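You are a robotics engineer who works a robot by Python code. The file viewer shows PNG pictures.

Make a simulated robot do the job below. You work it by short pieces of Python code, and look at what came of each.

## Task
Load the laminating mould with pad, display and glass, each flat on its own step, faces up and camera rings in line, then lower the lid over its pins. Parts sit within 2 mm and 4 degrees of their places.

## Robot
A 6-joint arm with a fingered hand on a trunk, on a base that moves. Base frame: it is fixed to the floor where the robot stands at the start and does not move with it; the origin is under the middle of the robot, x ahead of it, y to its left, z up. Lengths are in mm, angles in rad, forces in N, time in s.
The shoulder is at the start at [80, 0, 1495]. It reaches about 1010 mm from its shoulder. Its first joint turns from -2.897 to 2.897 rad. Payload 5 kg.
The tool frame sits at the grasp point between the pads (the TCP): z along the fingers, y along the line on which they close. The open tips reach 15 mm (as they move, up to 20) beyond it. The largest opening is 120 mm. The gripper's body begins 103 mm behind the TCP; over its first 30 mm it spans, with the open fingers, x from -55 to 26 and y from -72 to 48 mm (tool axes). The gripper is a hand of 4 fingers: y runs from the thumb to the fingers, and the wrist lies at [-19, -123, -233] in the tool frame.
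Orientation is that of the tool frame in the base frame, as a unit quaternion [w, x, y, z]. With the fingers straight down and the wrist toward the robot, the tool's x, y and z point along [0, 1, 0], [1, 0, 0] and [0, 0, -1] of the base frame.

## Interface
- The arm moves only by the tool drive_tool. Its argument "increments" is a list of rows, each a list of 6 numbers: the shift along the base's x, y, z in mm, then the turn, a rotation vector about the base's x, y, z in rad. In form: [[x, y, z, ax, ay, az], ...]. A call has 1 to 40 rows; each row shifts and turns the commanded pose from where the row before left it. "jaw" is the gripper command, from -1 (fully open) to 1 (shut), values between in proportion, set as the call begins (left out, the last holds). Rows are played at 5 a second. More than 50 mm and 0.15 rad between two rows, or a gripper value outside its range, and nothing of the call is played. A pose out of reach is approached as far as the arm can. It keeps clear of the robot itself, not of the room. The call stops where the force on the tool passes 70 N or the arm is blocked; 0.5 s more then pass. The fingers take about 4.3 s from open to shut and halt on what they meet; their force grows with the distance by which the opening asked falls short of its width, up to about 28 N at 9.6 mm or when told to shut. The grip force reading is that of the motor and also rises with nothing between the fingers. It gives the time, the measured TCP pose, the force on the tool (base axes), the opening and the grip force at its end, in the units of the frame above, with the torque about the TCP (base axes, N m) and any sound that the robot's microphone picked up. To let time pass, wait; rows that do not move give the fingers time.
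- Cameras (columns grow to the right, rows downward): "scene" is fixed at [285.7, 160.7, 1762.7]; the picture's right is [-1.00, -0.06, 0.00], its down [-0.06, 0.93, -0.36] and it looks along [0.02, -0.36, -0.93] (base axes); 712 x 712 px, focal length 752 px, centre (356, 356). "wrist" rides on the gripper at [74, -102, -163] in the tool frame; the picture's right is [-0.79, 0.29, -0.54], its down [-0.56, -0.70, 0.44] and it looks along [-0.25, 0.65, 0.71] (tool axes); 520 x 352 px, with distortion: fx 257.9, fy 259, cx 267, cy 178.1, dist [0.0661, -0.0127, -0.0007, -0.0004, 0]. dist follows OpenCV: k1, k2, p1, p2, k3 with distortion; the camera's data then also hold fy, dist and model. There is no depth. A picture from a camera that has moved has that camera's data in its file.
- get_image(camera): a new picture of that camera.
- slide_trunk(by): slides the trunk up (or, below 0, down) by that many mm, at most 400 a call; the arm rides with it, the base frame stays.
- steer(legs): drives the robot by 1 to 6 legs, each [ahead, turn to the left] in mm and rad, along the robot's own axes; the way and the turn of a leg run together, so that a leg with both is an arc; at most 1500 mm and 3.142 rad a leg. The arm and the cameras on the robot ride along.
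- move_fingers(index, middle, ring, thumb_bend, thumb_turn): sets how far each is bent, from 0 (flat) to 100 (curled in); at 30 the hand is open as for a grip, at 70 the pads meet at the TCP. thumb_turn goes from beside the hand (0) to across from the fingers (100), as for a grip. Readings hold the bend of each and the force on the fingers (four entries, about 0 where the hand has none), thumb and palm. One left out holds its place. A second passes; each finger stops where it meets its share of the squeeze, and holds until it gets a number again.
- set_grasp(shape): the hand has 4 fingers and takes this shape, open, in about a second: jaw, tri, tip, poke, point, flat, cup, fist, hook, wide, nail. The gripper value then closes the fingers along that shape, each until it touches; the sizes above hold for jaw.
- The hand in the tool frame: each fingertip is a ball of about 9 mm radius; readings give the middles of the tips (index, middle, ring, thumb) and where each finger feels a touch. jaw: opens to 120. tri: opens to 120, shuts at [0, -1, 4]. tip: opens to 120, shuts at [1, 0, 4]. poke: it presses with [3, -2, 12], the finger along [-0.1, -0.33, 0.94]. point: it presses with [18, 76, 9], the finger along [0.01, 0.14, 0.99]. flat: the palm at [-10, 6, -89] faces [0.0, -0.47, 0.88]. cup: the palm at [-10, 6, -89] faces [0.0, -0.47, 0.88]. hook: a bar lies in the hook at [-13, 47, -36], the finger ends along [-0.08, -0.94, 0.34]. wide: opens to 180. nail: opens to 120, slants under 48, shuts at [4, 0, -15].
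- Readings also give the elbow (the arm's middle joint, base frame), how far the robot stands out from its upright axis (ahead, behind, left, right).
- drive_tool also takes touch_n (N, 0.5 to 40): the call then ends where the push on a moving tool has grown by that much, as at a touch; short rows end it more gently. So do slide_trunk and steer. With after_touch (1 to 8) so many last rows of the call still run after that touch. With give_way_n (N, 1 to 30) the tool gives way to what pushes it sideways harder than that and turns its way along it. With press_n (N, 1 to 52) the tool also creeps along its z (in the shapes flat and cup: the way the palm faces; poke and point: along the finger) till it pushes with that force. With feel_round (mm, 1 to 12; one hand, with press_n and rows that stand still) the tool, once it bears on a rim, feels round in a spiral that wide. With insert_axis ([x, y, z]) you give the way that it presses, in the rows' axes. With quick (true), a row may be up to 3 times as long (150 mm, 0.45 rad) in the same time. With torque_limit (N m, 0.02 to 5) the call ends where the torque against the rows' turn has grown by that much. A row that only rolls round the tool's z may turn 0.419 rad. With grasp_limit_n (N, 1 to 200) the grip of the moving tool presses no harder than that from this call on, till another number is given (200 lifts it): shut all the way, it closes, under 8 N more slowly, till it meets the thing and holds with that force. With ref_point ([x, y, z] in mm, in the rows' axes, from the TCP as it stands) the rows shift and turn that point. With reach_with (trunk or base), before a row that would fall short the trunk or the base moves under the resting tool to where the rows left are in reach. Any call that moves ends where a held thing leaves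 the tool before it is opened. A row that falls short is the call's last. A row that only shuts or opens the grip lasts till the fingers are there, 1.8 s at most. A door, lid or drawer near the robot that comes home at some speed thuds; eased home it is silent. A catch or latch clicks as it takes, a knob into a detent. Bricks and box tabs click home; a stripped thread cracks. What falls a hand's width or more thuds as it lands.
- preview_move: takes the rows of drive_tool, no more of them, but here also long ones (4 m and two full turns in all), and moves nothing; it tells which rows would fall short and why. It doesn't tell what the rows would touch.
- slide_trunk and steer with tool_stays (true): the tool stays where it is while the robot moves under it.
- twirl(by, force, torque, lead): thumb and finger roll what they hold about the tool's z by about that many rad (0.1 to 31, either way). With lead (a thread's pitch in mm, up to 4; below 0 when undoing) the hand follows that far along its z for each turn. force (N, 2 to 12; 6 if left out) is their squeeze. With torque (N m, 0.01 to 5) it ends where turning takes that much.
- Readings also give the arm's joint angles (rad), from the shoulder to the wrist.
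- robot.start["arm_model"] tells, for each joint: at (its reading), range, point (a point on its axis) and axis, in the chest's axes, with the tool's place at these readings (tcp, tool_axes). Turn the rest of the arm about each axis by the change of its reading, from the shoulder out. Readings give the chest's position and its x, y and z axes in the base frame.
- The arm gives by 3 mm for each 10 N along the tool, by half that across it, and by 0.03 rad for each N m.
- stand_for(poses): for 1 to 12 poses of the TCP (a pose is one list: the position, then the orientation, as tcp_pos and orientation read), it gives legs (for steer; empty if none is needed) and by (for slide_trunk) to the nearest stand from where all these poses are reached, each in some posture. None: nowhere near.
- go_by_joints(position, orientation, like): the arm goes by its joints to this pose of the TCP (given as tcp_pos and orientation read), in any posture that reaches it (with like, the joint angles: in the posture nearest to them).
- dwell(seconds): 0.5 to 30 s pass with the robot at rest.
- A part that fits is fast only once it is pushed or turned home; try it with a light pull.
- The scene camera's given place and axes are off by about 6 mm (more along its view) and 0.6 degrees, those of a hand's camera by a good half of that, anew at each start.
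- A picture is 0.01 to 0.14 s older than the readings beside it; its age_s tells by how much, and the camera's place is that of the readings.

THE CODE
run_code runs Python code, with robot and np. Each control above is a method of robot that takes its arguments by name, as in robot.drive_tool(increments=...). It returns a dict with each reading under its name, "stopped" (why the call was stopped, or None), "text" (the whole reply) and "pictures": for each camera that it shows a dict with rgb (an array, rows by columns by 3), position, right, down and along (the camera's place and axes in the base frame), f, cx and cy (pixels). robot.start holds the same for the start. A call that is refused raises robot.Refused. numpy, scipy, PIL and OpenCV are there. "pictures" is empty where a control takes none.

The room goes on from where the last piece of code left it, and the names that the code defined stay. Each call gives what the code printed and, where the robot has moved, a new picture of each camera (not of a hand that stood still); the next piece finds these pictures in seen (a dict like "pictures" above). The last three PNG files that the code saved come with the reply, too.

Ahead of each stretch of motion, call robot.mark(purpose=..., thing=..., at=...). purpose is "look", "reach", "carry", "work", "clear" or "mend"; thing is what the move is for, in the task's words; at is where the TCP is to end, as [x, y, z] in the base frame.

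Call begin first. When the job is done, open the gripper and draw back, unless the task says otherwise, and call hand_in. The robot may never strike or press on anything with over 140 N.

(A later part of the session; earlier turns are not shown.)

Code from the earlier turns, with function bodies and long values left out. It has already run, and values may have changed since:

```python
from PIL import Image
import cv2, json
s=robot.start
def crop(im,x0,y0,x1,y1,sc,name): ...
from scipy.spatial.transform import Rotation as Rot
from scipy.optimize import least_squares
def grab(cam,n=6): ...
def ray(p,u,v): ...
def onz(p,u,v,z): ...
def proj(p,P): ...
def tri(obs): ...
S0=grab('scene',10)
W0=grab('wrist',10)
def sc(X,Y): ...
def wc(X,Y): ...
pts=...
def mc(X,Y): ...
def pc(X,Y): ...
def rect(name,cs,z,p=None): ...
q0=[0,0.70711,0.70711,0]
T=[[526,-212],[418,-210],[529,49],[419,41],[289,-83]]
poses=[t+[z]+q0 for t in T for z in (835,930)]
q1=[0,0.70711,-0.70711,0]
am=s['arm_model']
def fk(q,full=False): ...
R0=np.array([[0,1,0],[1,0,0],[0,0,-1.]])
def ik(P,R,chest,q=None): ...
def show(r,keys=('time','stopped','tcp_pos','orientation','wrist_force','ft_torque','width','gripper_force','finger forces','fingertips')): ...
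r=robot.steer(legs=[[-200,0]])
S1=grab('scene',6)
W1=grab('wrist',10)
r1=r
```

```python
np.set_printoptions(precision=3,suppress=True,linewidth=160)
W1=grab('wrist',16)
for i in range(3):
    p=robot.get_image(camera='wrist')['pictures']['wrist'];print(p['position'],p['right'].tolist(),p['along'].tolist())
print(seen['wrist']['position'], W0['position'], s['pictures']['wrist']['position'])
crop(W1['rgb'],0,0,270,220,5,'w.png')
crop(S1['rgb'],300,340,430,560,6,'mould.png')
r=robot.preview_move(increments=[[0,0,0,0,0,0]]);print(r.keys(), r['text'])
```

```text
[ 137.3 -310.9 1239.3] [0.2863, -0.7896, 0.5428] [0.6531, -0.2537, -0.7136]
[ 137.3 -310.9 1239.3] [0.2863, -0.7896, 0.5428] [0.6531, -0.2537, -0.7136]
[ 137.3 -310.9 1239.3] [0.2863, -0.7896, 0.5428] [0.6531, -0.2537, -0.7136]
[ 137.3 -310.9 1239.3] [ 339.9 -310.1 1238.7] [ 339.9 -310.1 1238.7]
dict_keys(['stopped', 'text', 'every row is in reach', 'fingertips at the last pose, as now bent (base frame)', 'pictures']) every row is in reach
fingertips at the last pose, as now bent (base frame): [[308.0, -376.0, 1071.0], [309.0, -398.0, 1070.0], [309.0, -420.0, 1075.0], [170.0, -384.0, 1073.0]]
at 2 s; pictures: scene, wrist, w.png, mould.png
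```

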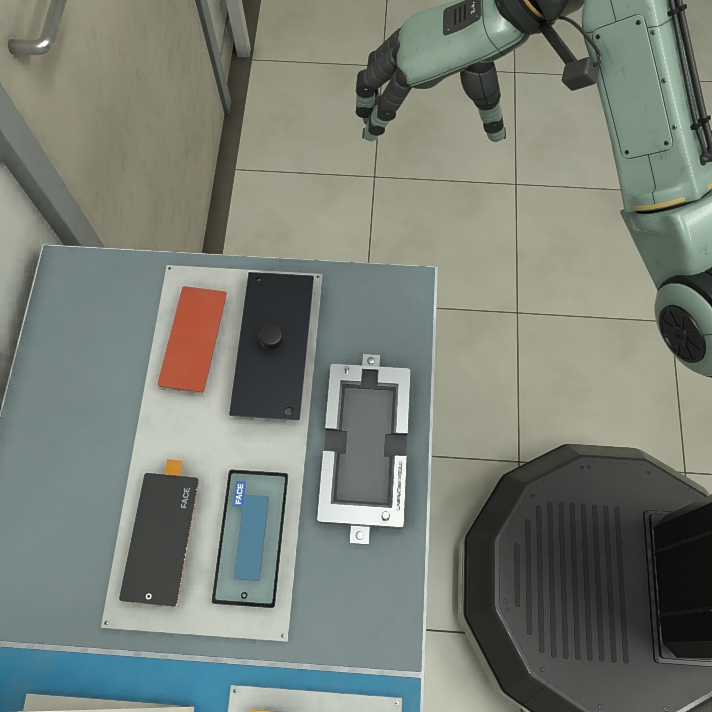

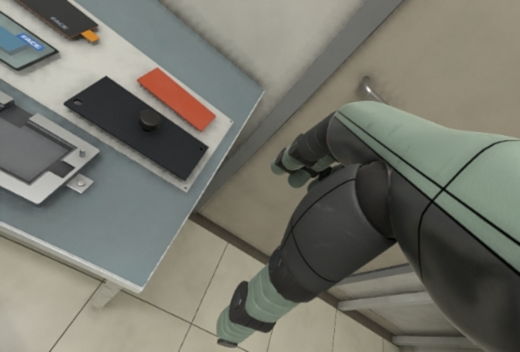

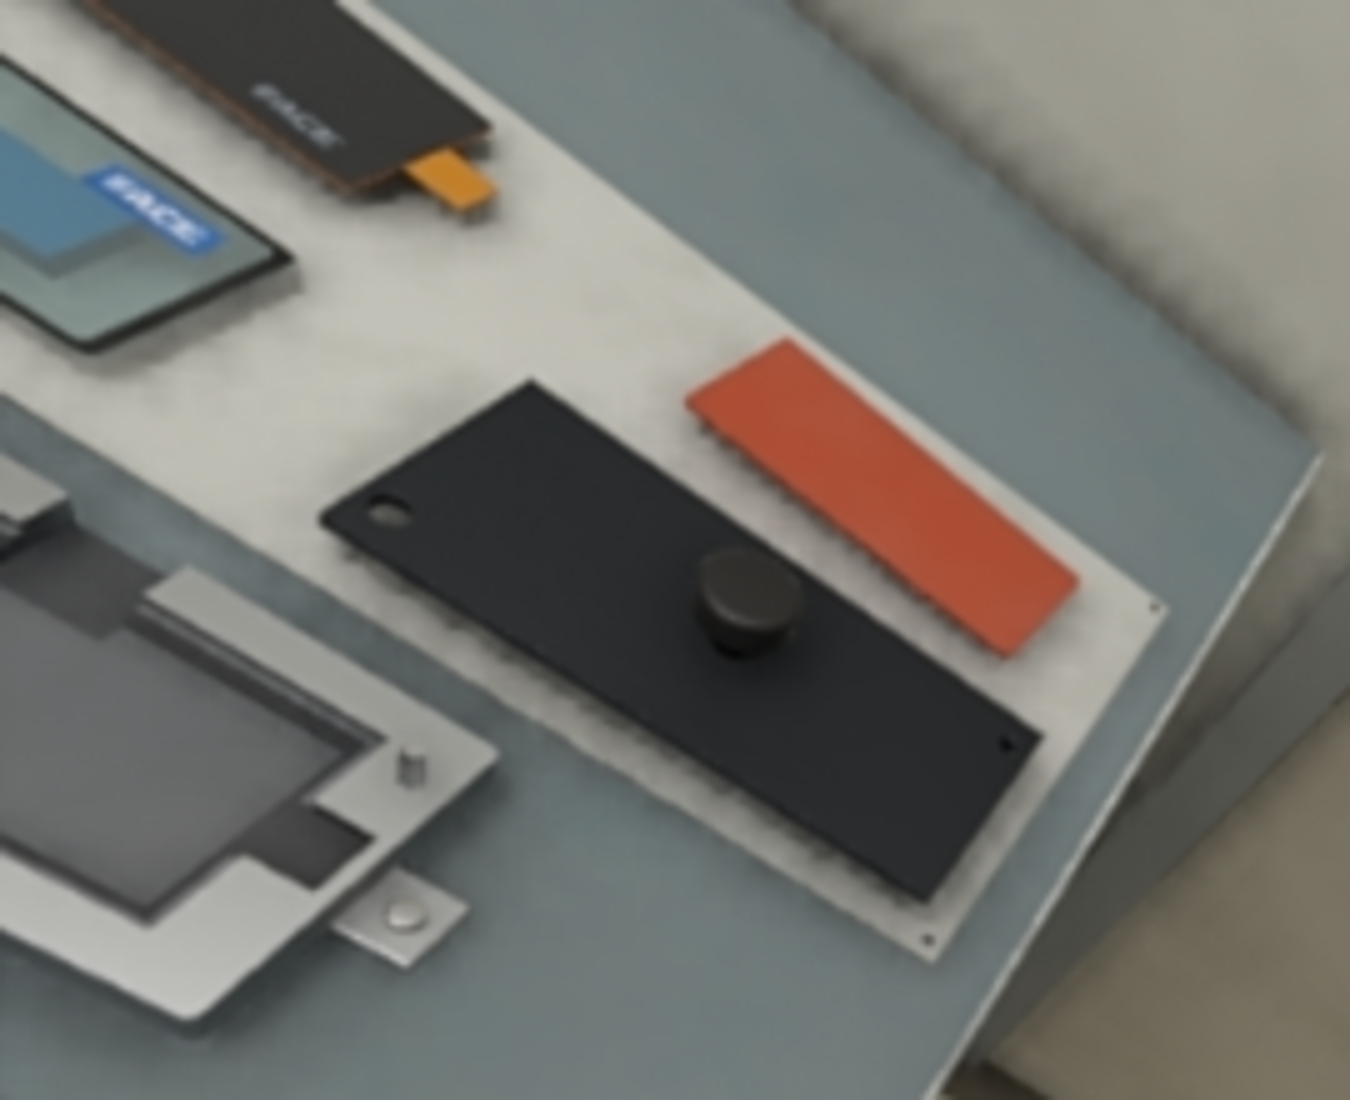

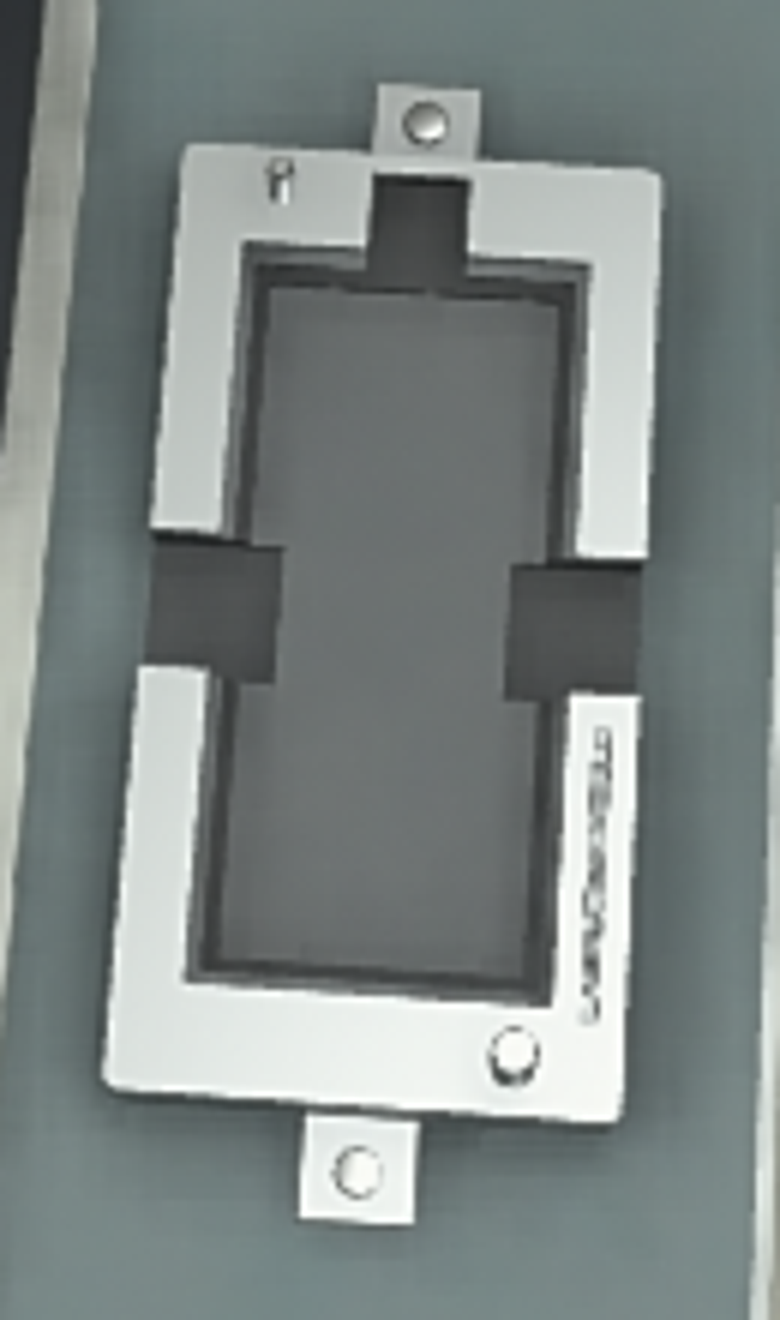

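```python
def w1(X,Y): return (X/5,Y/5)
def Rq(q): return Rot.from_quat([q[1],q[2],q[3],q[0]]).as_matrix()
def camR(p): 
    M=np.array([p['right'],p['down'],p['along']]).T
    return Rot.from_matrix(M).as_matrix()
Rc_t=R0.T@camR(W0); pc_t=R0.T@(W0['position']-np.array(s['tcp_pos']))
print(pc_t, R0.T@(W1['position']-np.array(r1['tcp_pos'])))
def vcam(P,R=R0):
    p={k:W0[k] for k in('f','fy','cx','cy','dist')};M=R@Rc_t
    p.update(position=np.array(P)+R@pc_t,right=M[:,0],down=M[:,1],along=M[:,2]);return p
def adj(p,d):
    M=camR(p);q=dict(p);q['position']=p['position']+M@d[:3];M=M@Rot.from_rotvec(d[3:6]).as_matrix()
    q.update(right=M[:,0],down=M[:,1],along=M[:,2]);return q
obs={k:[('S',a),('W0',b)] for k,(a,b) in pts.items()}
for k,c in dict(screwA=(1155,607),screwB=(928,940),trayA=(1170,609),trayB=(933,963),lidA=(1043,735),lidB=(928,897),hole=(1007,744),knob=(750,584),pad1=(1083,579),pad2=(1008,659),pad3=(682,401),pad4=(787,335),table=(1324,455)).items(): obs[k].append(('W1',w1(*c)))
obs.update(lidC=[('S',sc(799,822)),('W1',w1(320,514))],lidD=[('S',sc(446,799)),('W1',w1(530,378))],
 mA=[('S',mc(184,143)),('W1',w1(503,753))],mB=[('S',mc(664,170)),('W1',w1(190,1024))],
 bolt=[('S',mc(426,121)),('W1',w1(405,912))],gA=[('S',mc(244,240)),('W1',w1(388,738))],gB=[('S',mc(594,263)),('W1',w1(148,926))],
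 n1=[('S',mc(151,528)),('W1',w1(188,566))],n2=[('S',mc(139,664)),('W1',w1(70,494))],
 tab1=[('S',mc(378,84)),('W1',w1(469,907))],tab2=[('S',mc(482,89)),('W1',w1(407,966))],
 dA=[('S',pc(222,164)),('W1',w1(495,125))],dB=[('S',pc(494,187)),('W1',w1(348,188))],
 glA=[('S',pc(647,147)),('W1',w1(298,257))],glB=[('S',pc(942,167)),('W1',w1(88,357))],
 fl=[('S',mc(283,547)),('W1',w1(100,639))],
 table2=[('S',(437,267)),('W1',(140.5,287))])
cams={'S':S0,'W0':W0,'W1':W1}
def ba(obs,cams):
    ks=list(obs);P0=np.array([tri([(cams[c],*uv) for c,uv in obs[k]])[0] for k in ks])
    def f(x):
        C={c:adj(p,x[:6] if c[0]=='S' else x[6:12]) for c,p in cams.items()};P=x[12:].reshape(-1,3)
        r=[(proj(C[c],P[i])[0]-uv)/0.4 for i,k in enumerate(ks) for c,uv in obs[k]]
        ex=[]
        for g in (['screwA','screwB'],['trayA','trayB'],['lidA','lidB','lidC','lidD','hole'],['pad1','pad2','pad3','pad4'],['mA','mB','gA','gB','n1','n2'],['table','table2']):
            z=np.array([P[ks.index(k),2] for k in g]);ex+=list((z-z.mean())/0.2)
        return np.r_[np.ravel(r),ex,x[:3]/[4,4,7],x[3:6]/0.008,x[6:9]/2.5,x[9:12]/0.005]
    o=least_squares(f,np.r_[np.zeros(12),P0.ravel()],x_scale='jac')
    return o,dict(zip(ks,o.x[12:].reshape(-1,3)))
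o,PP=ba(obs,cams);print(o.x[:12],np.sqrt(np.mean(o.fun**2)))
for k,v in PP.items():print(k,v.round(1))
mcs=[[341,-185,845],[236,-185,845],[236,19,845],[341,19,845],[526,-212,842]]
for P in ([300,-230,960],[320,-200,980],[340,-212,960],[289,-83,900],[289,-83,850],[526,-212,900]): print(P,proj(vcam(P),mcs).round(0).tolist())
```

```text
[  73.6 -102.8 -164. ] [  74.3 -102.  -163.3]
[ 3.081  0.984  7.395  0.002 -0.015 -0.007  0.854 -1.327 -0.025  0.002 -0.011 -0.005] 0.5635031155175421
screwA [ 588.8 -317.2  828.5]
screwB [ 381.3 -318.5  828.5]
trayA [ 594.6 -323.2  826.6]
trayB [ 375.4 -324.7  826.5]
lidA [ 474.8 -310.5  844.4]
lidB [ 385.3 -311.2  844.4]
hole [ 460.1 -301.1  844.4]
knob [ 428.9 -209.5  875. ]
pad1 [ 563.5 -286.4  838.9]
pad2 [ 501.2 -282.3  838.9]
pad3 [ 511.3 -137.1  838.8]
pad4 [ 573.1 -140.9  838.9]
table [ 776.1 -345.2  824.1]
lidC [ 384.  -108.4  844.3]
lidD [ 473.5 -107.5  844.4]
mA [ 351.6 -187.4  839.5]
mB [ 247.  -188.3  839.5]
bolt [ 299.5 -199.5  830. ]
gA [ 336.7 -165.4  839.6]
gB [ 261.7 -165.7  839.6]
n1 [ 350.8 -100.2  839.6]
n2 [350.8 -70.5 839.6]
tab1 [ 311.  -208.9  826.6]
tab2 [ 287.9 -209.2  827. ]
dA [569.2 -27.2 839.1]
dB [501.2 -26.5 838.6]
glA [464.7 -39.1 838.3]
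glB [391.4 -39.6 837.5]
fl [ 323.3 -100.3  831.5]
table2 [ 217.9 -346.5  824.2]
[300, -230, 960] [[192.0, 212.0], [133.0, 308.0], [-165.0, 176.0], [-5.0, 96.0], [259.0, 134.0]]
[320, -200, 980] [[200.0, 245.0], [145.0, 348.0], [-133.0, 235.0], [14.0, 141.0], [263.0, 158.0]]
[340, -212, 960] [[188.0, 251.0], [120.0, 372.0], [-218.0, 243.0], [-28.0, 134.0], [260.0, 155.0]]
[289, -83, 900] [[323.0, 253.0], [306.0, 362.0], [82.0, 246.0], [167.0, 150.0], [350.0, 162.0]]
[289, -83, 850] [[357.0, 242.0], [350.0, 366.0], [86.0, 222.0], [183.0, 118.0], [376.0, 146.0]]
[526, -212, 900] [[11.0, 619.0], [12761.0, -23390.0], [-2616614968.0, 1242642015.0], [2724.0, -445.0], [233.0, 250.0]]
at 2 s; pictures: none, as the robot has not moved
```

```python
last=r1; LOG=[]
def brief(r):
    print('t',r['time'],'stop',r['stopped'],'tcp',r['tcp_pos'],'rot(deg)',np.degrees(Rot.from_matrix(Rq(r['orientation'])@R0.T).as_rotvec()).round(2),'F',r['wrist_force'],'T',r['ft_torque'],'w',r['width'],'g',r['gripper_force'],'ff',r['finger forces'],'tips',r['fingertips'])
def drive(rows,**kw):
    global last
    last=robot.drive_tool(increments=[[float(v) for v in x] for x in rows],**kw);LOG.append(last);return last
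def Ry(deg): return Rot.from_euler('z',deg,degrees=True).as_matrix()@R0
def path_rows(P0,ctrl,rv,n):
    from math import comb
    C=np.array([P0]+list(ctrl),float);m=len(C)-1
    t=np.linspace(0,1,n+1);u=0.5*t+0.5*(3*t**2-2*t**3) if n>2 else t
    B=sum(comb(m,i)*((1-u)**(m-i)*u**i)[:,None]*C[i] for i in range(m+1))
    return np.c_[np.diff(B,axis=0),np.diff(u)[:,None]*np.array(rv)]
def go(P,R=None,n=5,via=(),**kw):
    rv=np.zeros(3) if R is None else Rot.from_matrix(R@Rq(last['orientation']).T).as_rotvec()
    return drive(path_rows(last['tcp_pos'],list(via)+[P],rv,n),**kw)
def jaw(w): return 1-2*w/120
robot.mark(purpose="reach",thing="pad",at=[537,-212,841])
last=robot.set_grasp(shape='tip');show(last)
r=go([537,-212,905],Ry(-4),n=12,via=[[520,-222,990]],jaw=jaw(84));show(r)
S2=grab('scene',3);W2=grab('wrist',16);r2=r
crop(W2['rgb'],0,0,520,352,3,'w.png')
```

```text
time: 3.0
tcp_pos: [239.5, -384.3, 1075.2]
orientation: [0.0, 0.707, 0.707, 0.0]
wrist_force: [-0.4, 0.1, -0.4]
ft_torque: [-0.02, -0.01, 0.01]
width: 116.0
gripper_force: 0.2
shape: tip
bend: [32.0, 90.0, 94.0, 30.0, 97.0]
finger forces: [0.0, 0.0, 0.0, 0.0, 0.1, 0.0]
fingertips: [[0.1, 64.2, 4.9], [-11.8, -3.4, -50.2], [-33.5, -8.2, -63.2], [0.2, -70.1, 1.4]]
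joint angles: [1.035, 0.358, 0.0, 1.885, 0.565, -1.831, -0.77]
elbow: [-32.0, -152.8, 1126.3]
trunk travel left (down, up): [-774.0, 66.0]
robot x, y, heading: [-205.6, -1.2, -0.002]
stands out: [518.0, 296.0, 338.0, 459.0]
chest position: [-201.0, -0.4, 1495.4]
chest axes: [[1.0, 0.0, 0.0], [0.0, 1.0, 0.0002], [0.0, -0.0002, 1.0]]
time: 5.9
tcp_pos: [538.8, -212.6, 905.5]
orientation: [-0.001, 0.73, 0.683, 0.0]
wrist_force: [0.6, -0.4, -0.4]
ft_torque: [0.03, 0.0, 0.0]
width: 80.3
gripper_force: 0.0
shape: tip
bend: [42.0, 93.0, 95.0, 43.0, 100.0]
finger forces: [0.0, 0.0, 0.0, 0.0, 0.0, 0.0]
fingertips: [[0.3, 50.6, 4.5], [-10.5, -4.4, -56.0], [-32.9, -9.6, -64.9], [0.7, -52.2, 2.8]]
joint angles: [0.396, 0.538, 0.0, 1.072, 0.234, -1.004, -0.393]
elbow: [101.1, -93.7, 1164.3]
joints allow a turn about the tool's z of: [1.571, -0.698]
trunk travel left (down, up): [-774.0, 66.0]
robot x, y, heading: [-205.6, -1.2, -0.002]
stands out: [812.0, 296.0, 338.0, 338.0]
chest position: [-200.9, -0.4, 1495.4]
chest axes: [[1.0, 0.0, -0.0002], [0.0, 1.0, 0.0001], [0.0002, -0.0001, 1.0]]
at 6 s; pictures: scene, wrist, w.png
```

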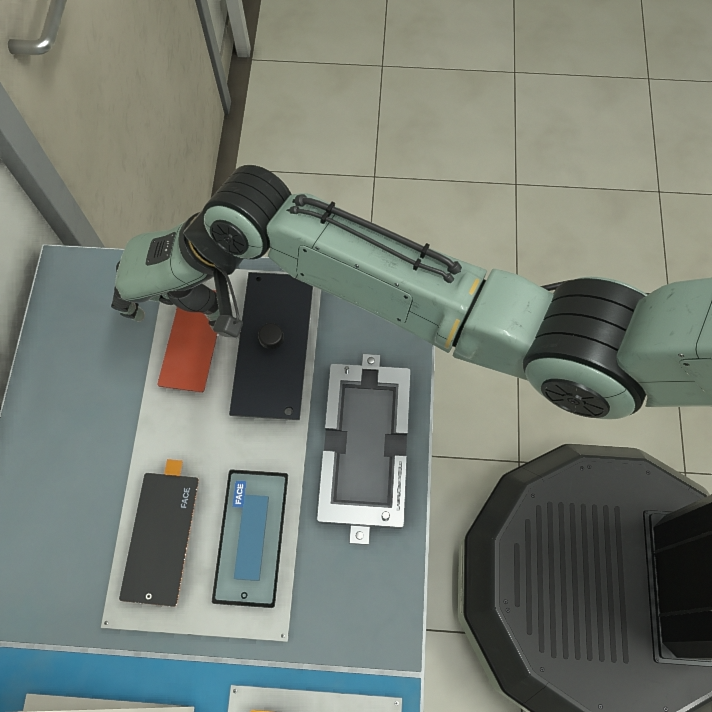

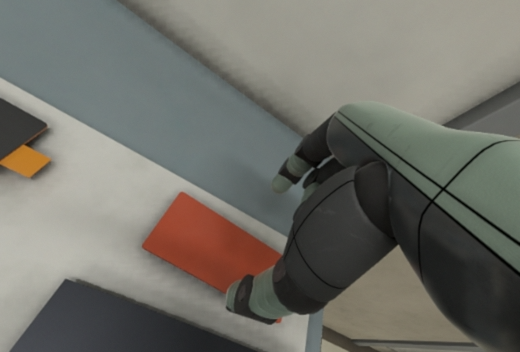

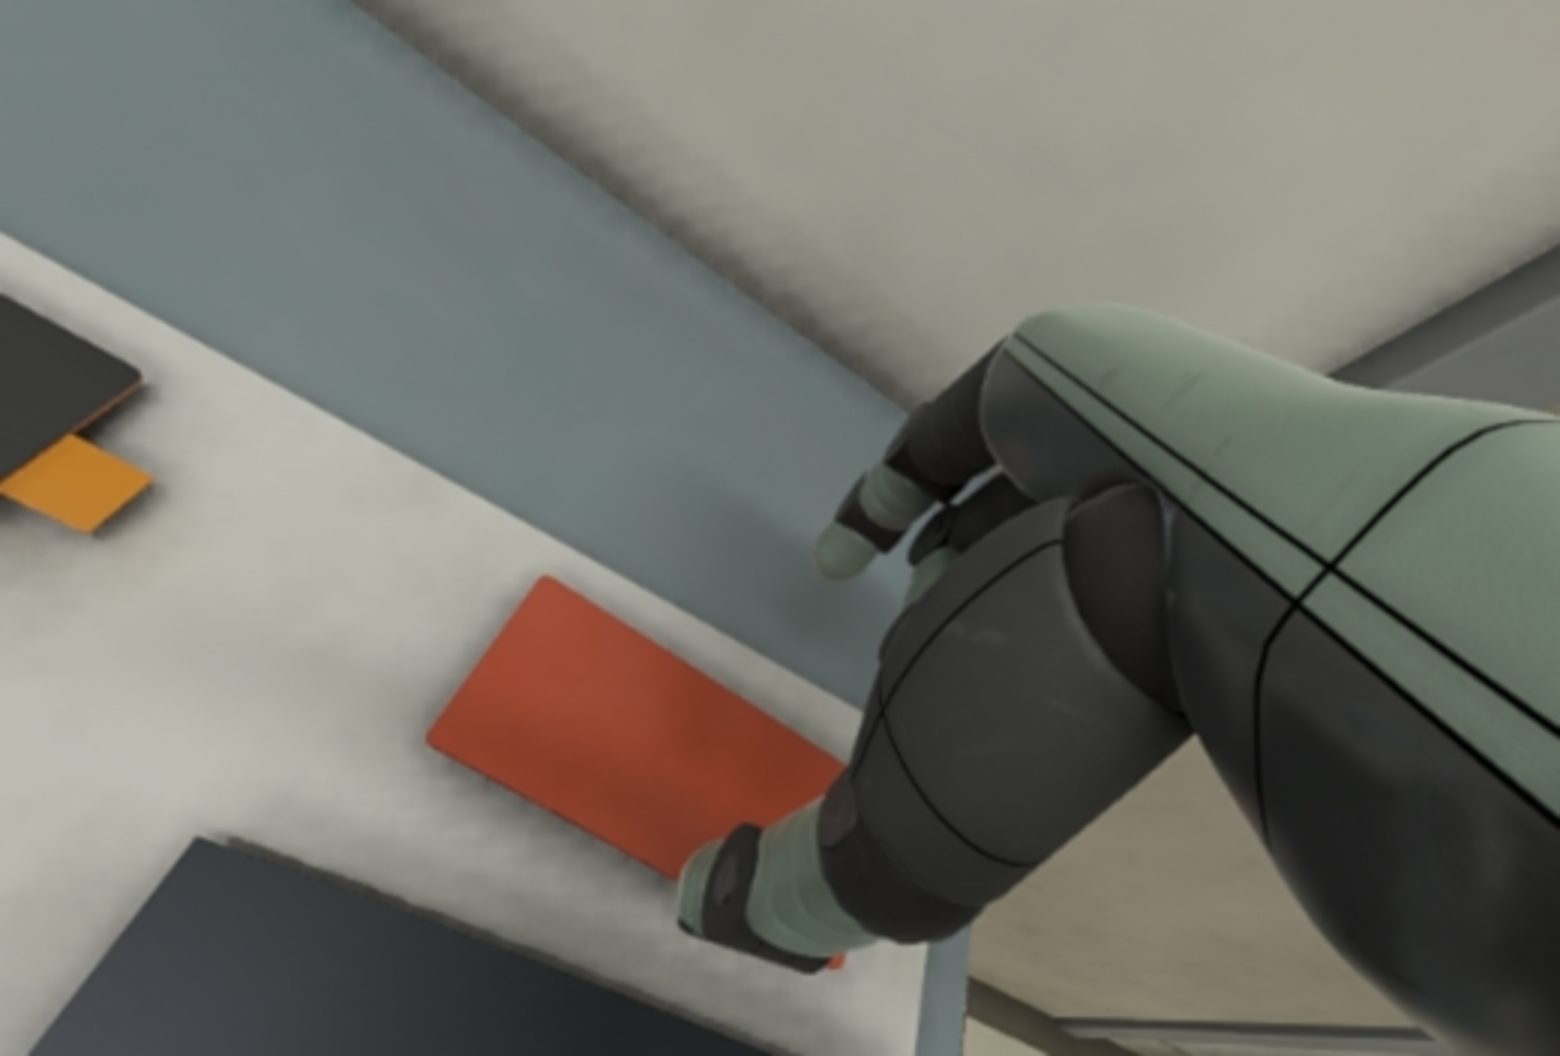

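```python
def w3(X,Y): return (X/3,Y/3)
for k,c in dict(pad4=(543,572),pad3=(424,739),lidD=(196,837),dA=(147,372)).items(): obs[k].append(('W2',w3(*c)))
obs['fx1']=[('S',pc(336,95)),('W1',w1(498,189)),('W2',w3(153,480))]
obs['fx2']=[('S',pc(414,101)),('W1',w1(460,211)),('W2',w3(91,533))]
cams['W2']=W2
o,PP=ba(obs,cams);print(o.x[:12],np.sqrt(np.mean(o.fun**2)))
for k,v in PP.items():print(k,v.round(1))
from PIL import ImageDraw
def over(p,box,scl,name,lines=(),balls=(),dots=(),gain=1.0):
    x0,y0,x1,y1=box
    a=255*(np.clip(np.asarray(p['rgb'])[y0:y1,x0:x1]/255.,0,1)**(1/gain))
    I=Image.fromarray(a.astype(np.uint8)).resize(((x1-x0)*scl,(y1-y0)*scl),Image.BICUBIC);D=ImageDraw.Draw(I)
    tf=lambda uv:[tuple(x) for x in (uv-[x0,y0])*scl]
    for L,col in lines:
        L=np.array(L);Q=np.vstack([np.linspace(L[i],L[i+1],12) for i in range(len(L)-1)])
        uv=np.clip(proj(p,Q),-3000,3000);D.line(tf(uv),fill=col,width=1)
    for c,rad in balls:
        d=c-p['position'];d/=np.linalg.norm(d);a=np.cross(d,[1,0,0.1]);a/=np.linalg.norm(a);b=np.cross(d,a)
        th=np.linspace(0,2*np.pi,40);D.line(tf(proj(p,c+rad*(np.outer(np.cos(th),a)+np.outer(np.sin(th),b)))),fill='yellow',width=1)
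    for uv,col in dots:
        for x,y in tf(np.atleast_2d(uv)): D.ellipse([x-1.5,y-1.5,x+1.5,y+1.5],fill=col)
    if name: I.save(name)
    return I
def tipsW(r): return np.array(r['tcp_pos'])+np.array(r['fingertips'])@Rq(r['orientation']).T
def hcat(Is,name):
    I=Image.new('RGB',(sum(i.width for i in Is),max(i.height for i in Is)));x=0
    for i in Is: I.paste(i,(x,0));x+=i.width
    I.save(name)
dS,dW=o.x[:6],o.x[6:12]
hcat([over(adj(W,dW),(200,130,340,352),5,None,balls=[(t,9) for t in tipsW(r)]) for W,r in((W0,s),(W2,r2))],'a.png')
hcat([over(adj(S,dS),b,6,None,balls=[(t,9) for t in tipsW(r)]+[(adj(W,dW)['position'],3)]) for S,W,r,b in((S1,W1,r1,(345,50,520,160)),(S2,W2,r2,(100,260,250,350)))],'b.png')
```

```text
[ 4.955  0.353  9.556  0.004 -0.016 -0.006  1.039 -0.741 -0.503  0.001 -0.005 -0.007] 0.5899594280195016
screwA [ 588.6 -320.3  829.6]
screwB [ 381.2 -321.3  829.6]
trayA [ 594.4 -326.2  827.7]
trayB [ 375.3 -327.4  827.6]
lidA [ 474.7 -313.4  845.1]
lidB [ 385.2 -313.9  845.1]
hole [ 460.  -304.   845.1]
knob [ 428.7 -212.3  875.9]
pad1 [ 563.4 -289.4  839.7]
pad2 [ 501.  -285.3  839.6]
pad3 [ 511.4 -140.4  839.5]
pad4 [ 572.8 -144.3  839.7]
table [ 775.9 -348.5  825.2]
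lidC [ 383.9 -111.6  845. ]
lidD [ 473.1 -110.8  845. ]
mA [ 351.6 -190.4  839.9]
mB [ 247.1 -191.2  839.8]
bolt [ 299.6 -202.4  830.5]
gA [ 336.7 -168.5  839.9]
gB [ 261.8 -168.7  839.9]
n1 [ 350.8 -103.4  839.9]
n2 [350.8 -73.8 839.9]
tab1 [ 311.  -211.9  827.2]
tab2 [ 287.9 -212.1  827.5]
dA [569.1 -30.7 839. ]
dB [501.1 -29.9 838.4]
glA [464.7 -42.5 838.2]
glB [391.4 -43.  837.3]
fl [ 323.4 -103.5  831.6]
table2 [ 218.  -349.1  825.2]
fx1 [543.7 -50.2 837.8]
fx2 [524.8 -50.2 837.3]
at 6 s; pictures: a.png, b.png
```

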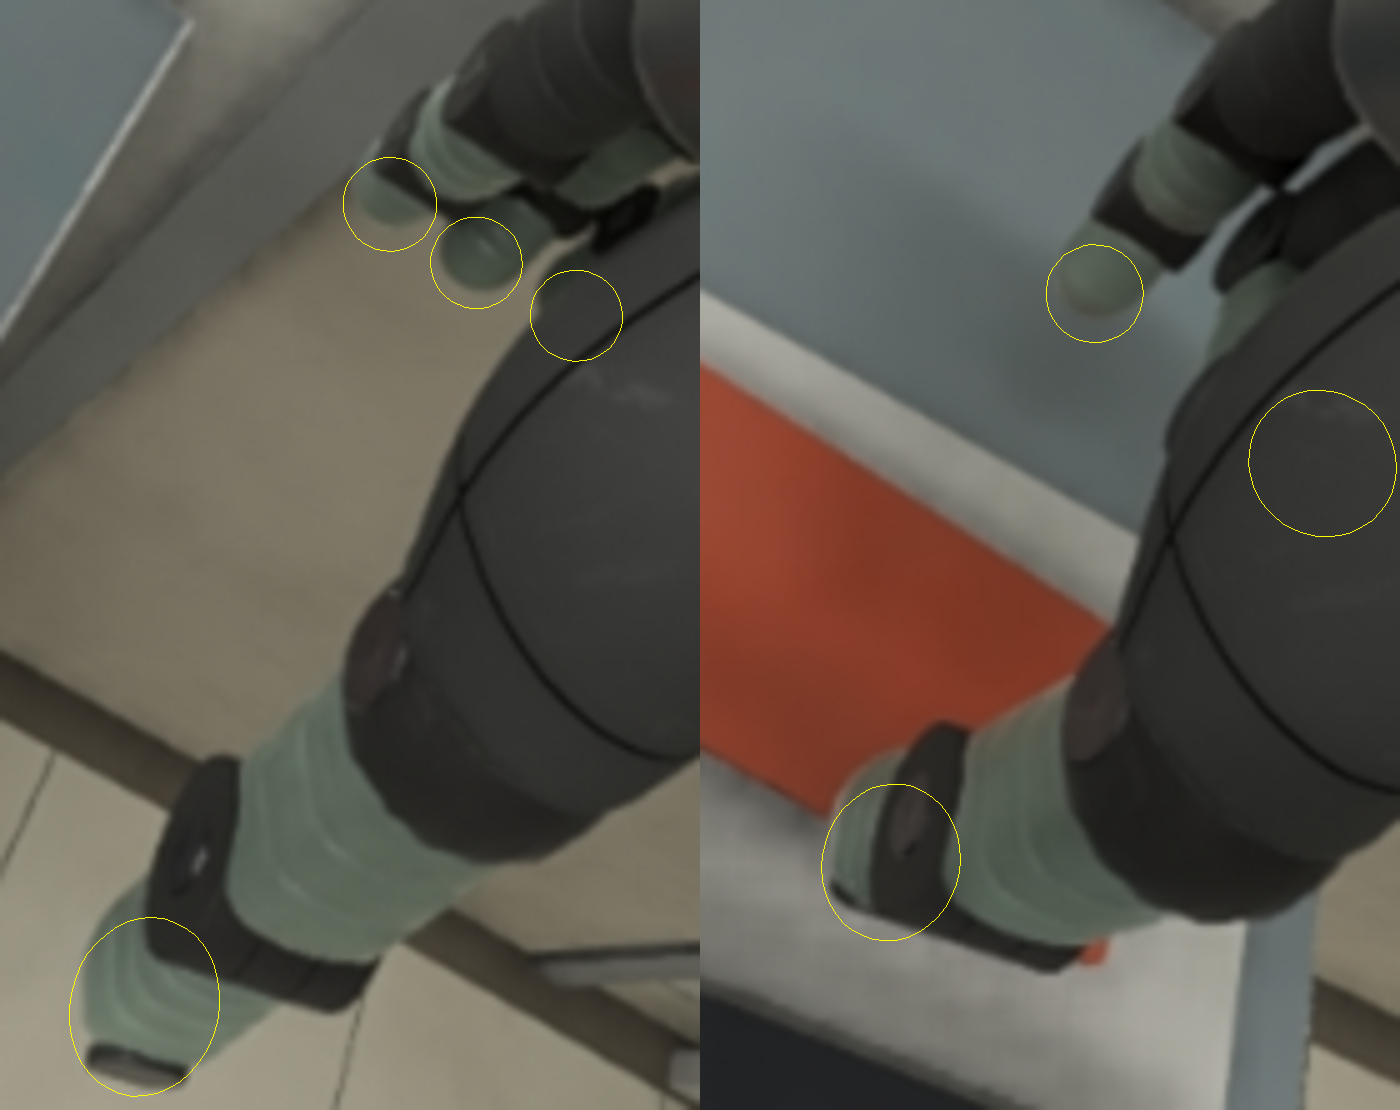

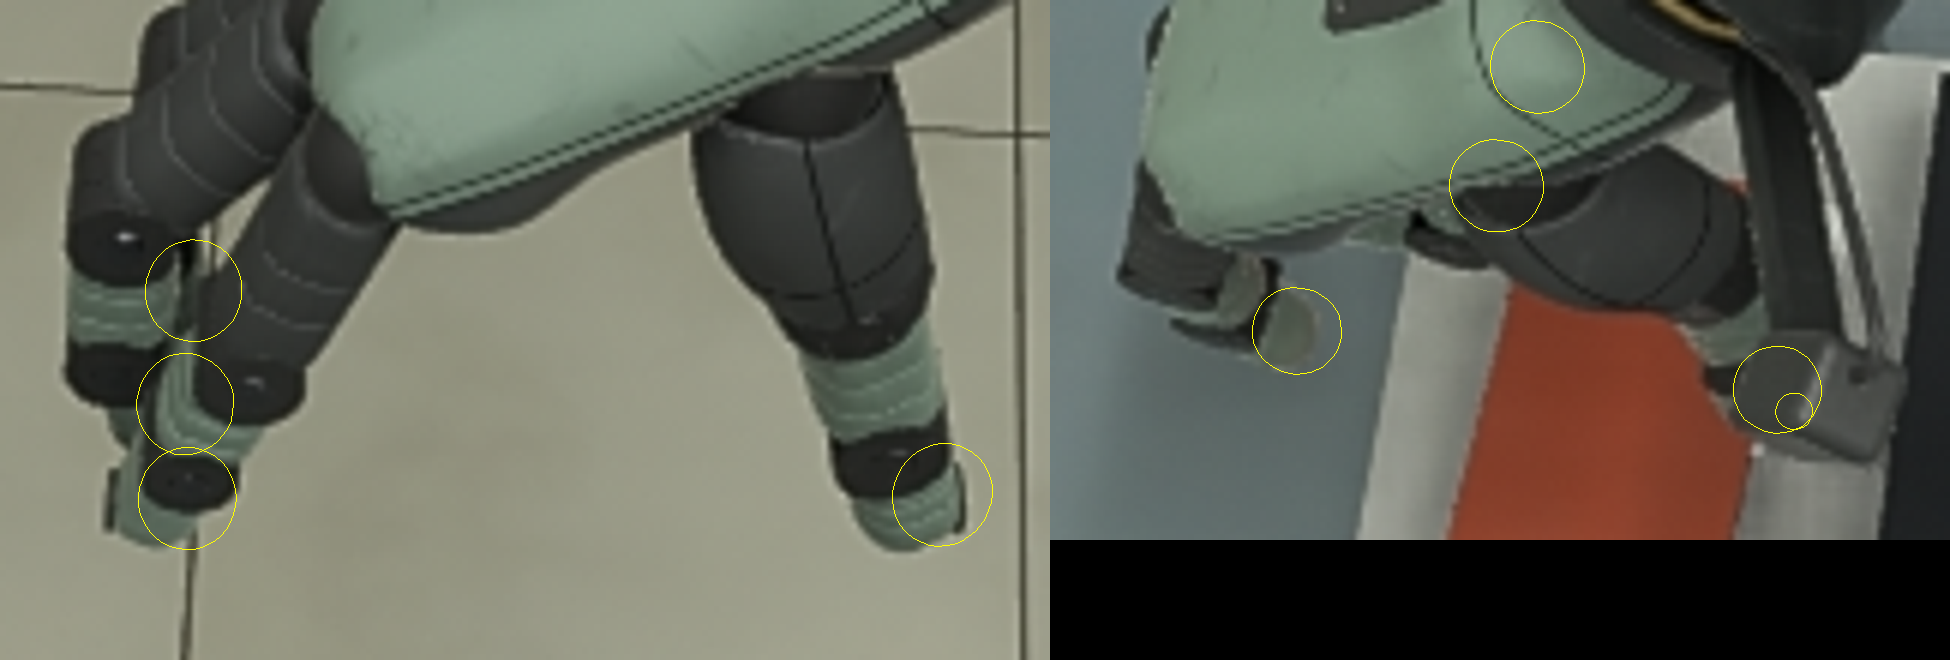

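```python
from scipy.ndimage import map_coordinates, gaussian_filter1d
# parameters: name -> [value, prior mean, prior sigma]
PAR={}
def par(n,v,sg,mean=None): PAR[n]=[float(v),float(v if mean is None else mean),sg]
for i in range(6):
    par(f'S{i}',dS[i],[4,4,8,.008,.008,.008][i],0); par(f'W{i}',dW[i],[2.5,2.5,3.5,.005,.005,.005][i],0)
def plate(n,x,y,z,yaw,w,l,t,ts=.3,tilt=1e-5):
    for k,v,sg in zip('x y z yaw w l t rx ry'.split(),(x,y,z,yaw,w,l,t,0,0),(20,20,10,3,5,5,ts,tilt,tilt)): par(n+'.'+k,v,sg)
Sa=adj(S1,dS)
rect('disp',[pc(222,164),pc(494,187),pc(382,832),pc(95,803)],839,Sa)
rect('glass',[pc(647,147),pc(942,167),pc(873,839),pc(558,816)],838,Sa)
rect('mould',[mc(184,143),mc(662,170),mc(624,1122),mc(101,1089)],840,Sa)
rect('tray',[sc(133,50),sc(915,96),(288,641),(101.5,628)],827.6,Sa)
rect('gl step',[mc(244,240),mc(594,263),mc(551,1005),mc(185,981)],840,Sa)
rect('pad step',[mc(270,286),mc(560,303),mc(524,978),mc(219,959)],832,Sa)
```

```text
disp c [536.645  45.454 839.   ] w 68.0 l 151.5 yaw w -1.00 l -1.13
glass c [427.728  36.231 838.   ] w 73.6 l 158.0 yaw w 0.20 l 0.30
mould c [299.052 -88.83  840.   ] w 104.3 l 203.5 yaw w 0.52 l 0.42
tray c [482.796 -87.982 827.6  ] w 218.8 l 477.1 yaw w 0.29 l 0.38
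gl step c [298.955 -89.138 840.   ] w 74.7 l 159.2 yaw w 0.17 l 0.14
pad step c [299.014 -88.862 832.   ] w 62.5 l 145.7 yaw w 0.48 l 0.37
at 6 s; pictures: none, as the robot has not moved
```

```python
plate('pad',537.1,-214.8,839.6,-3.9,62,145.5,2)
plate('disp',536.6,45.5,839,-1.1,68,151.5,2)
plate('glass',427.7,36.2,838,.3,73.6,158,1)
plate('lid',429.3,-212.4,845,.4,89.5,203,4,1)
plate('tray',482.8,-88,827.6,.35,218.8,477,2)
plate('m',299,-88.8,840,.4,104.3,203.5,14,3)
for k,v,sg in (('gw',74.7,3),('gl',159.2,3),('nw',29.6,2),('fz',832,3),('fw',48,3),('pw',62.5,3),('pl',145.7,3)): par('m.'+k,v,sg)
def vals(): return {k:v[0] for k,v in PAR.items()}
def frame(V,n):
    return np.array([V[n+'.x'],V[n+'.y'],V[n+'.z']]),Rot.from_euler('xyz',[V[n+'.rx'],V[n+'.ry'],V[n+'.yaw']],degrees=True).as_matrix()
def base(n): return n.split('_')[0]
def edges(V,n,campos):
    c,R=frame(V,n);b=base(n);w,l,t=V[b+'.w']/2,V[b+'.l']/2,V[b+'.t'];cl=R.T@(campos-c);E={}
    def add(k,a,b_): E[k]=(c+R@np.array(a,float),c+R@np.array(b_,float))
    if b=='m':
        gw,gl,nw=V['m.gw']/2,V['m.gl']/2,V['m.nw']/2;fz=V['m.fz']-V['m.z'];fw=V['m.fw']/2
        for sx in(1,-1):
            for sy in(1,-1):
                add(f'ox{sx}{sy}',[sx*w,sy*(nw+3),0],[sx*w,sy*(l-5),0])
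                add(f'ix{sx}{sy}',[sx*gw,sy*(nw+3),0],[sx*gw,sy*(gl-3),0])
                add(f'oy{sx}{sy}',[sx*15,sy*l,0],[sx*(w-5),sy*l,0])
                add(f'iy{sx}{sy}',[sx*(14 if sy<0 else 0),sy*gl,0],[sx*(gw-3),sy*gl,0])
                add(f'n{sx}{sy}',[sx*(gw+3),sy*nw,0],[sx*(w-3),sy*nw,0])
            add(f'f{sx}',[sx*fw,-nw+3,fz],[sx*fw,nw-3,fz])
        return E
    if b=='tray': t=0
    for sg in(1,-1):
        z=-t if sg*cl[0]>w else 0
        add(f'x{sg}',[sg*w,-l+5,z],[sg*w,l-5,z])
        z=-t if sg*cl[1]>l else 0
        if b=='disp' and sg<0:
            add('y-1a',[-w+5,-l,z],[-13,-l,z]);add('y-1b',[13,-l,z],[w-5,-l,z])
        else: add(f'y{sg}',[-w+5,sg*l,z],[w-5,sg*l,z])
    return E
VIEWS={}
def view(name,p,objs,mask=(),r=None,tips=(),skip=()):
    m=np.zeros(p['rgb'].shape[:2],np.uint8)
    for poly in mask: cv2.fillPoly(m,[np.array(poly,np.int32)],1)
    VIEWS[name]=dict(p=p,objs=objs,mask=m,r=r,tips=tips,skip=skip,meas=[])
    if name[0]=='W':
        for i in range(6): par(f'{name}_{i}',0,[.4,.4,.4,.0012,.0012,.0012][i])
def vc(V,name):
    p=VIEWS[name]['p']
    if name[0]=='S': return adj(p,np.array([V[f'S{i}'] for i in range(6)]))
    return adj(p,np.array([V[f'W{i}']+V[f'{name}_{i}'] for i in range(6)]))
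def measure(name,rng=2.5,thr=10):
    V=vals();v=VIEWS[name];p=vc(V,name);im=np.asarray(p['rgb'],float);H,Wd=im.shape[:2];v['meas']=[]
    ss=np.arange(-rng-2,rng+2.01,.125)
    for n in v['objs']:
        for k,(a,b) in edges(V,n,p['position']).items():
            if n+':'+k in v['skip']: continue
            ts=np.linspace(0,1,max(4,min(60,int(np.linalg.norm(b-a)/2))));P=a+np.outer(ts,b-a)
            d=P-p['position'];ok=(d@p['along'])/np.linalg.norm(d,axis=1)>.55
            uv=proj(p,P);tg=proj(p,P+(b-a)*1e-3)-uv;tg/=np.linalg.norm(tg,axis=1)[:,None];nn=np.c_[-tg[:,1],tg[:,0]];out=[]
            for i in range(len(ts)):
                u,w=uv[i]
                if not ok[i] or not(5<u<Wd-5 and 5<w<H-5) or v['mask'][int(w),int(u)]: continue
                pr=0
                for j in(-.7,0,.7):
                    q=uv[i]+np.outer(ss,nn[i])+j*tg[i]-.5
                    pr=pr+np.stack([map_coordinates(im[...,c],[q[:,1],q[:,0]],order=1,mode='nearest') for c in range(3)],1)/3
                g=np.linalg.norm(gaussian_filter1d(pr,4,axis=0,order=1,mode='nearest'),axis=1)*8
                gi=np.where(abs(ss)<=rng,g,0);j=gi.argmax()
                if gi[j]<thr or abs(ss[j])>=rng-.1: continue
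                dd=.5*(g[j-1]-g[j+1])/(g[j-1]-2*g[j]+g[j+1]-1e-9)
                out.append([ts[i],*(uv[i]+nn[i]*(ss[j]+dd*.125)),*nn[i],ss[j]])
            if len(out)>=4:
                out=np.array(out);keep=np.ones(len(out),bool)
                for th in(1.0,.6):
                    if keep.sum()<3: break
                    cf=np.polyfit(out[keep,0],out[keep,5],1);keep=abs(np.polyval(cf,out[:,0])-out[:,5])<th
                if keep.sum()>=4: v['meas'].append((n,k,out[keep]))
EXTRA=[]
def resid(V,names,detail=False):
    rs=[]
    for name in names:
        v=VIEWS[name];p=vc(V,name);Es={n:edges(V,n,p['position']) for n in v['objs']}
        for n,k,m in v['meas']:
            a,b=Es[n][k];e=((proj(p,a+np.outer(m[:,0],b-a))-m[:,1:3])*m[:,3:5]).sum(1)
            if detail: rs.append((name,n,k,len(e),round(e.mean(),2),round(e.std(),2)))
            else: rs.append(e/np.sqrt(.15**2*len(e)/1.5+.2**2))
        if not detail:
            for i,uv,sg in v['tips']: rs.append((proj(p,tipsW(v['r'])[i])[0]-uv)/sg)
            for fn,uv,sg in v.get('pts',()): rs.append((proj(p,fn(V))[0]-uv)/sg)
    if detail: return rs
    return np.concatenate(rs+[np.atleast_1d(f(V)) for f in EXTRA])
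def solve(names=None,free=None):
    names=names or list(VIEWS);ks=[k for k in PAR if PAR[k][2]>1e-4 and (free is None or free(k))];V=vals()
    mu=np.array([PAR[k][1] for k in ks]);sg=np.array([PAR[k][2] for k in ks])
    def f(x):
        V.update(zip(ks,mu+sg*x));return np.r_[resid(V,names),x]
    o=least_squares(f,(np.array([PAR[k][0] for k in ks])-mu)/sg,max_nfev=6,diff_step=None)
    for k,x in zip(ks,mu+sg*o.x): PAR[k][0]=x
    sd=np.sqrt(np.diag(np.linalg.inv(o.jac.T@o.jac)))*sg
    return dict(zip(ks,sd))
def rep(sd,*pre):
    for n in pre: print(n,' '.join(f"{k[len(n):]}={PAR[k][0]:.4g}±{sd[k]:.1g}" if abs(PAR[k][0])<.1 else f"{k[len(n):]}={PAR[k][0]:.2f}±{sd[k]:.2f}" for k in sd if k.startswith(n) and (len(n)>1 or len(k)==2)))
def draw(name,box,scl,out,gain=1.0,extra=()):
    V=vals();v=VIEWS[name];p=vc(V,name)
    L=[(e,'cyan') for n in v['objs'] for e in edges(V,n,p['position']).values() if min((x-p['position'])@p['along']/np.linalg.norm(x-p['position']) for x in e)>.45]
    return over(p,box,scl,out,lines=L+list(extra),dots=[(m[:,1:3],'red') for _,_,m in v['meas']],balls=[(tipsW(v['r'])[i],9) for i in(0,3)] if v['r'] else (),gain=gain)
view('S1',S1,['pad','disp','glass','lid','tray','m'],mask=[[(243,264),(318,268),(318,272),(243,270)]],r=r1,tips=[(3,(345+905/6,50+503/6),1.2),(0,(345+158/6,50+505/6),1.2)],skip=['tray:y-1','m:oy11','m:oy-11'])
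view('S2',S2,[],r=r2,tips=[(0,(100+233/6,260+332/6),1.5)])
view('Wa',W0,['pad','lid','tray'],r=s,tips=[(1,(200+482/5,130+250/5),2),(3,(200+145/5,130+990/5),2.5)])
view('Wb',W1,['pad','lid','tray','disp','glass','m'],mask=[[(136,105),(165,105),(165,130),(136,130)]],r=r1,skip=['tray:x1'])
view('Wc',W2,['pad','lid','tray','disp'],mask=[[(220,290),(275,255),(290,200),(520,0),(520,352),(220,318)]],r=r2,tips=[(0,(280.4,185.6),2),(3,(239,296),3)])
import time;t0=time.time()
for it in range(2):
    for n in VIEWS: measure(n,2.5 if it==0 else 1.5)
    sd=solve()
print(time.time()-t0)
rep(sd,'S','W','pad.','disp.','glass.','lid.','tray.','m.')
print([x for x in resid(vals(),list(VIEWS),True) if abs(x[4])>.25])
draw('Wc',(0,60,340,352),4,'a.png');draw('Wb',(0,0,270,220),5,'b.png')
```

```text
7.443701267242432
S 0=0.59±2.38 1=0.58±2.03 2=3.31±1.91 3=0.003287±0.002 4=-0.007324±0.002 5=-0.004153±0.002
W 0=1.55±0.76 1=0.33±1.00 2=-4.93±1.33 3=-0.0029±0.002 4=-0.00835±0.002 5=-0.0029±0.002
pad. x=533.01±0.81 y=-214.06±0.96 z=840.28±1.38 yaw=-4.40±0.14 w=62.26±0.21 l=146.05±0.27 t=3.12±0.27
disp. x=534.07±0.99 y=47.09±1.08 z=840.41±1.40 yaw=-1.68±0.16 w=67.21±0.25 l=152.31±0.31 t=1.72±0.28
glass. x=424.82±0.94 y=38.41±1.06 z=840.18±1.39 yaw=0.40±0.16 w=73.15±0.24 l=159.11±0.33 t=0.19±0.27
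lid. x=424.82±0.75 y=-211.40±0.95 z=846.69±1.36 yaw=0.13±0.12 w=89.30±0.20 l=204.00±0.34 t=4.98±0.51
tray. x=479.41±0.86 y=-86.57±1.00 z=829.05±1.37 yaw=0.04463±0.1 w=219.23±0.40 l=478.96±0.77 t=2.00±0.30
m. x=294.94±0.80 y=-86.66±1.01 z=841.87±1.35 yaw=0.03347±0.1 w=104.40±0.21 l=204.86±0.39 t=14.00±3.00 gw=75.26±0.18 gl=160.16±0.30 nw=29.47±0.17 fz=832.31±1.41 fw=48.12±0.27 pw=62.50±3.00 pl=145.70±3.00
[('S1', 'glass', 'x-1', 60, np.float64(0.5), np.float64(0.29)), ('Wb', 'pad', 'x1', 60, np.float64(-0.45), np.float64(0.08)), ('Wb', 'pad', 'x-1', 23, np.float64(1.09), np.float64(0.19)), ('Wb', 'disp', 'x-1', 23, np.float64(-0.33), np.float64(0.12)), ('Wb', 'glass', 'x1', 30, np.float64(0.39), np.float64(0.06)), ('Wb', 'glass', 'x-1', 5, np.float64(-1.0), np.float64(0.07)), ('Wb', 'm', 'iy1-1', 10, np.float64(0.37), np.float64(0.25))]
at 6 s; pictures: a.png, b.png
```

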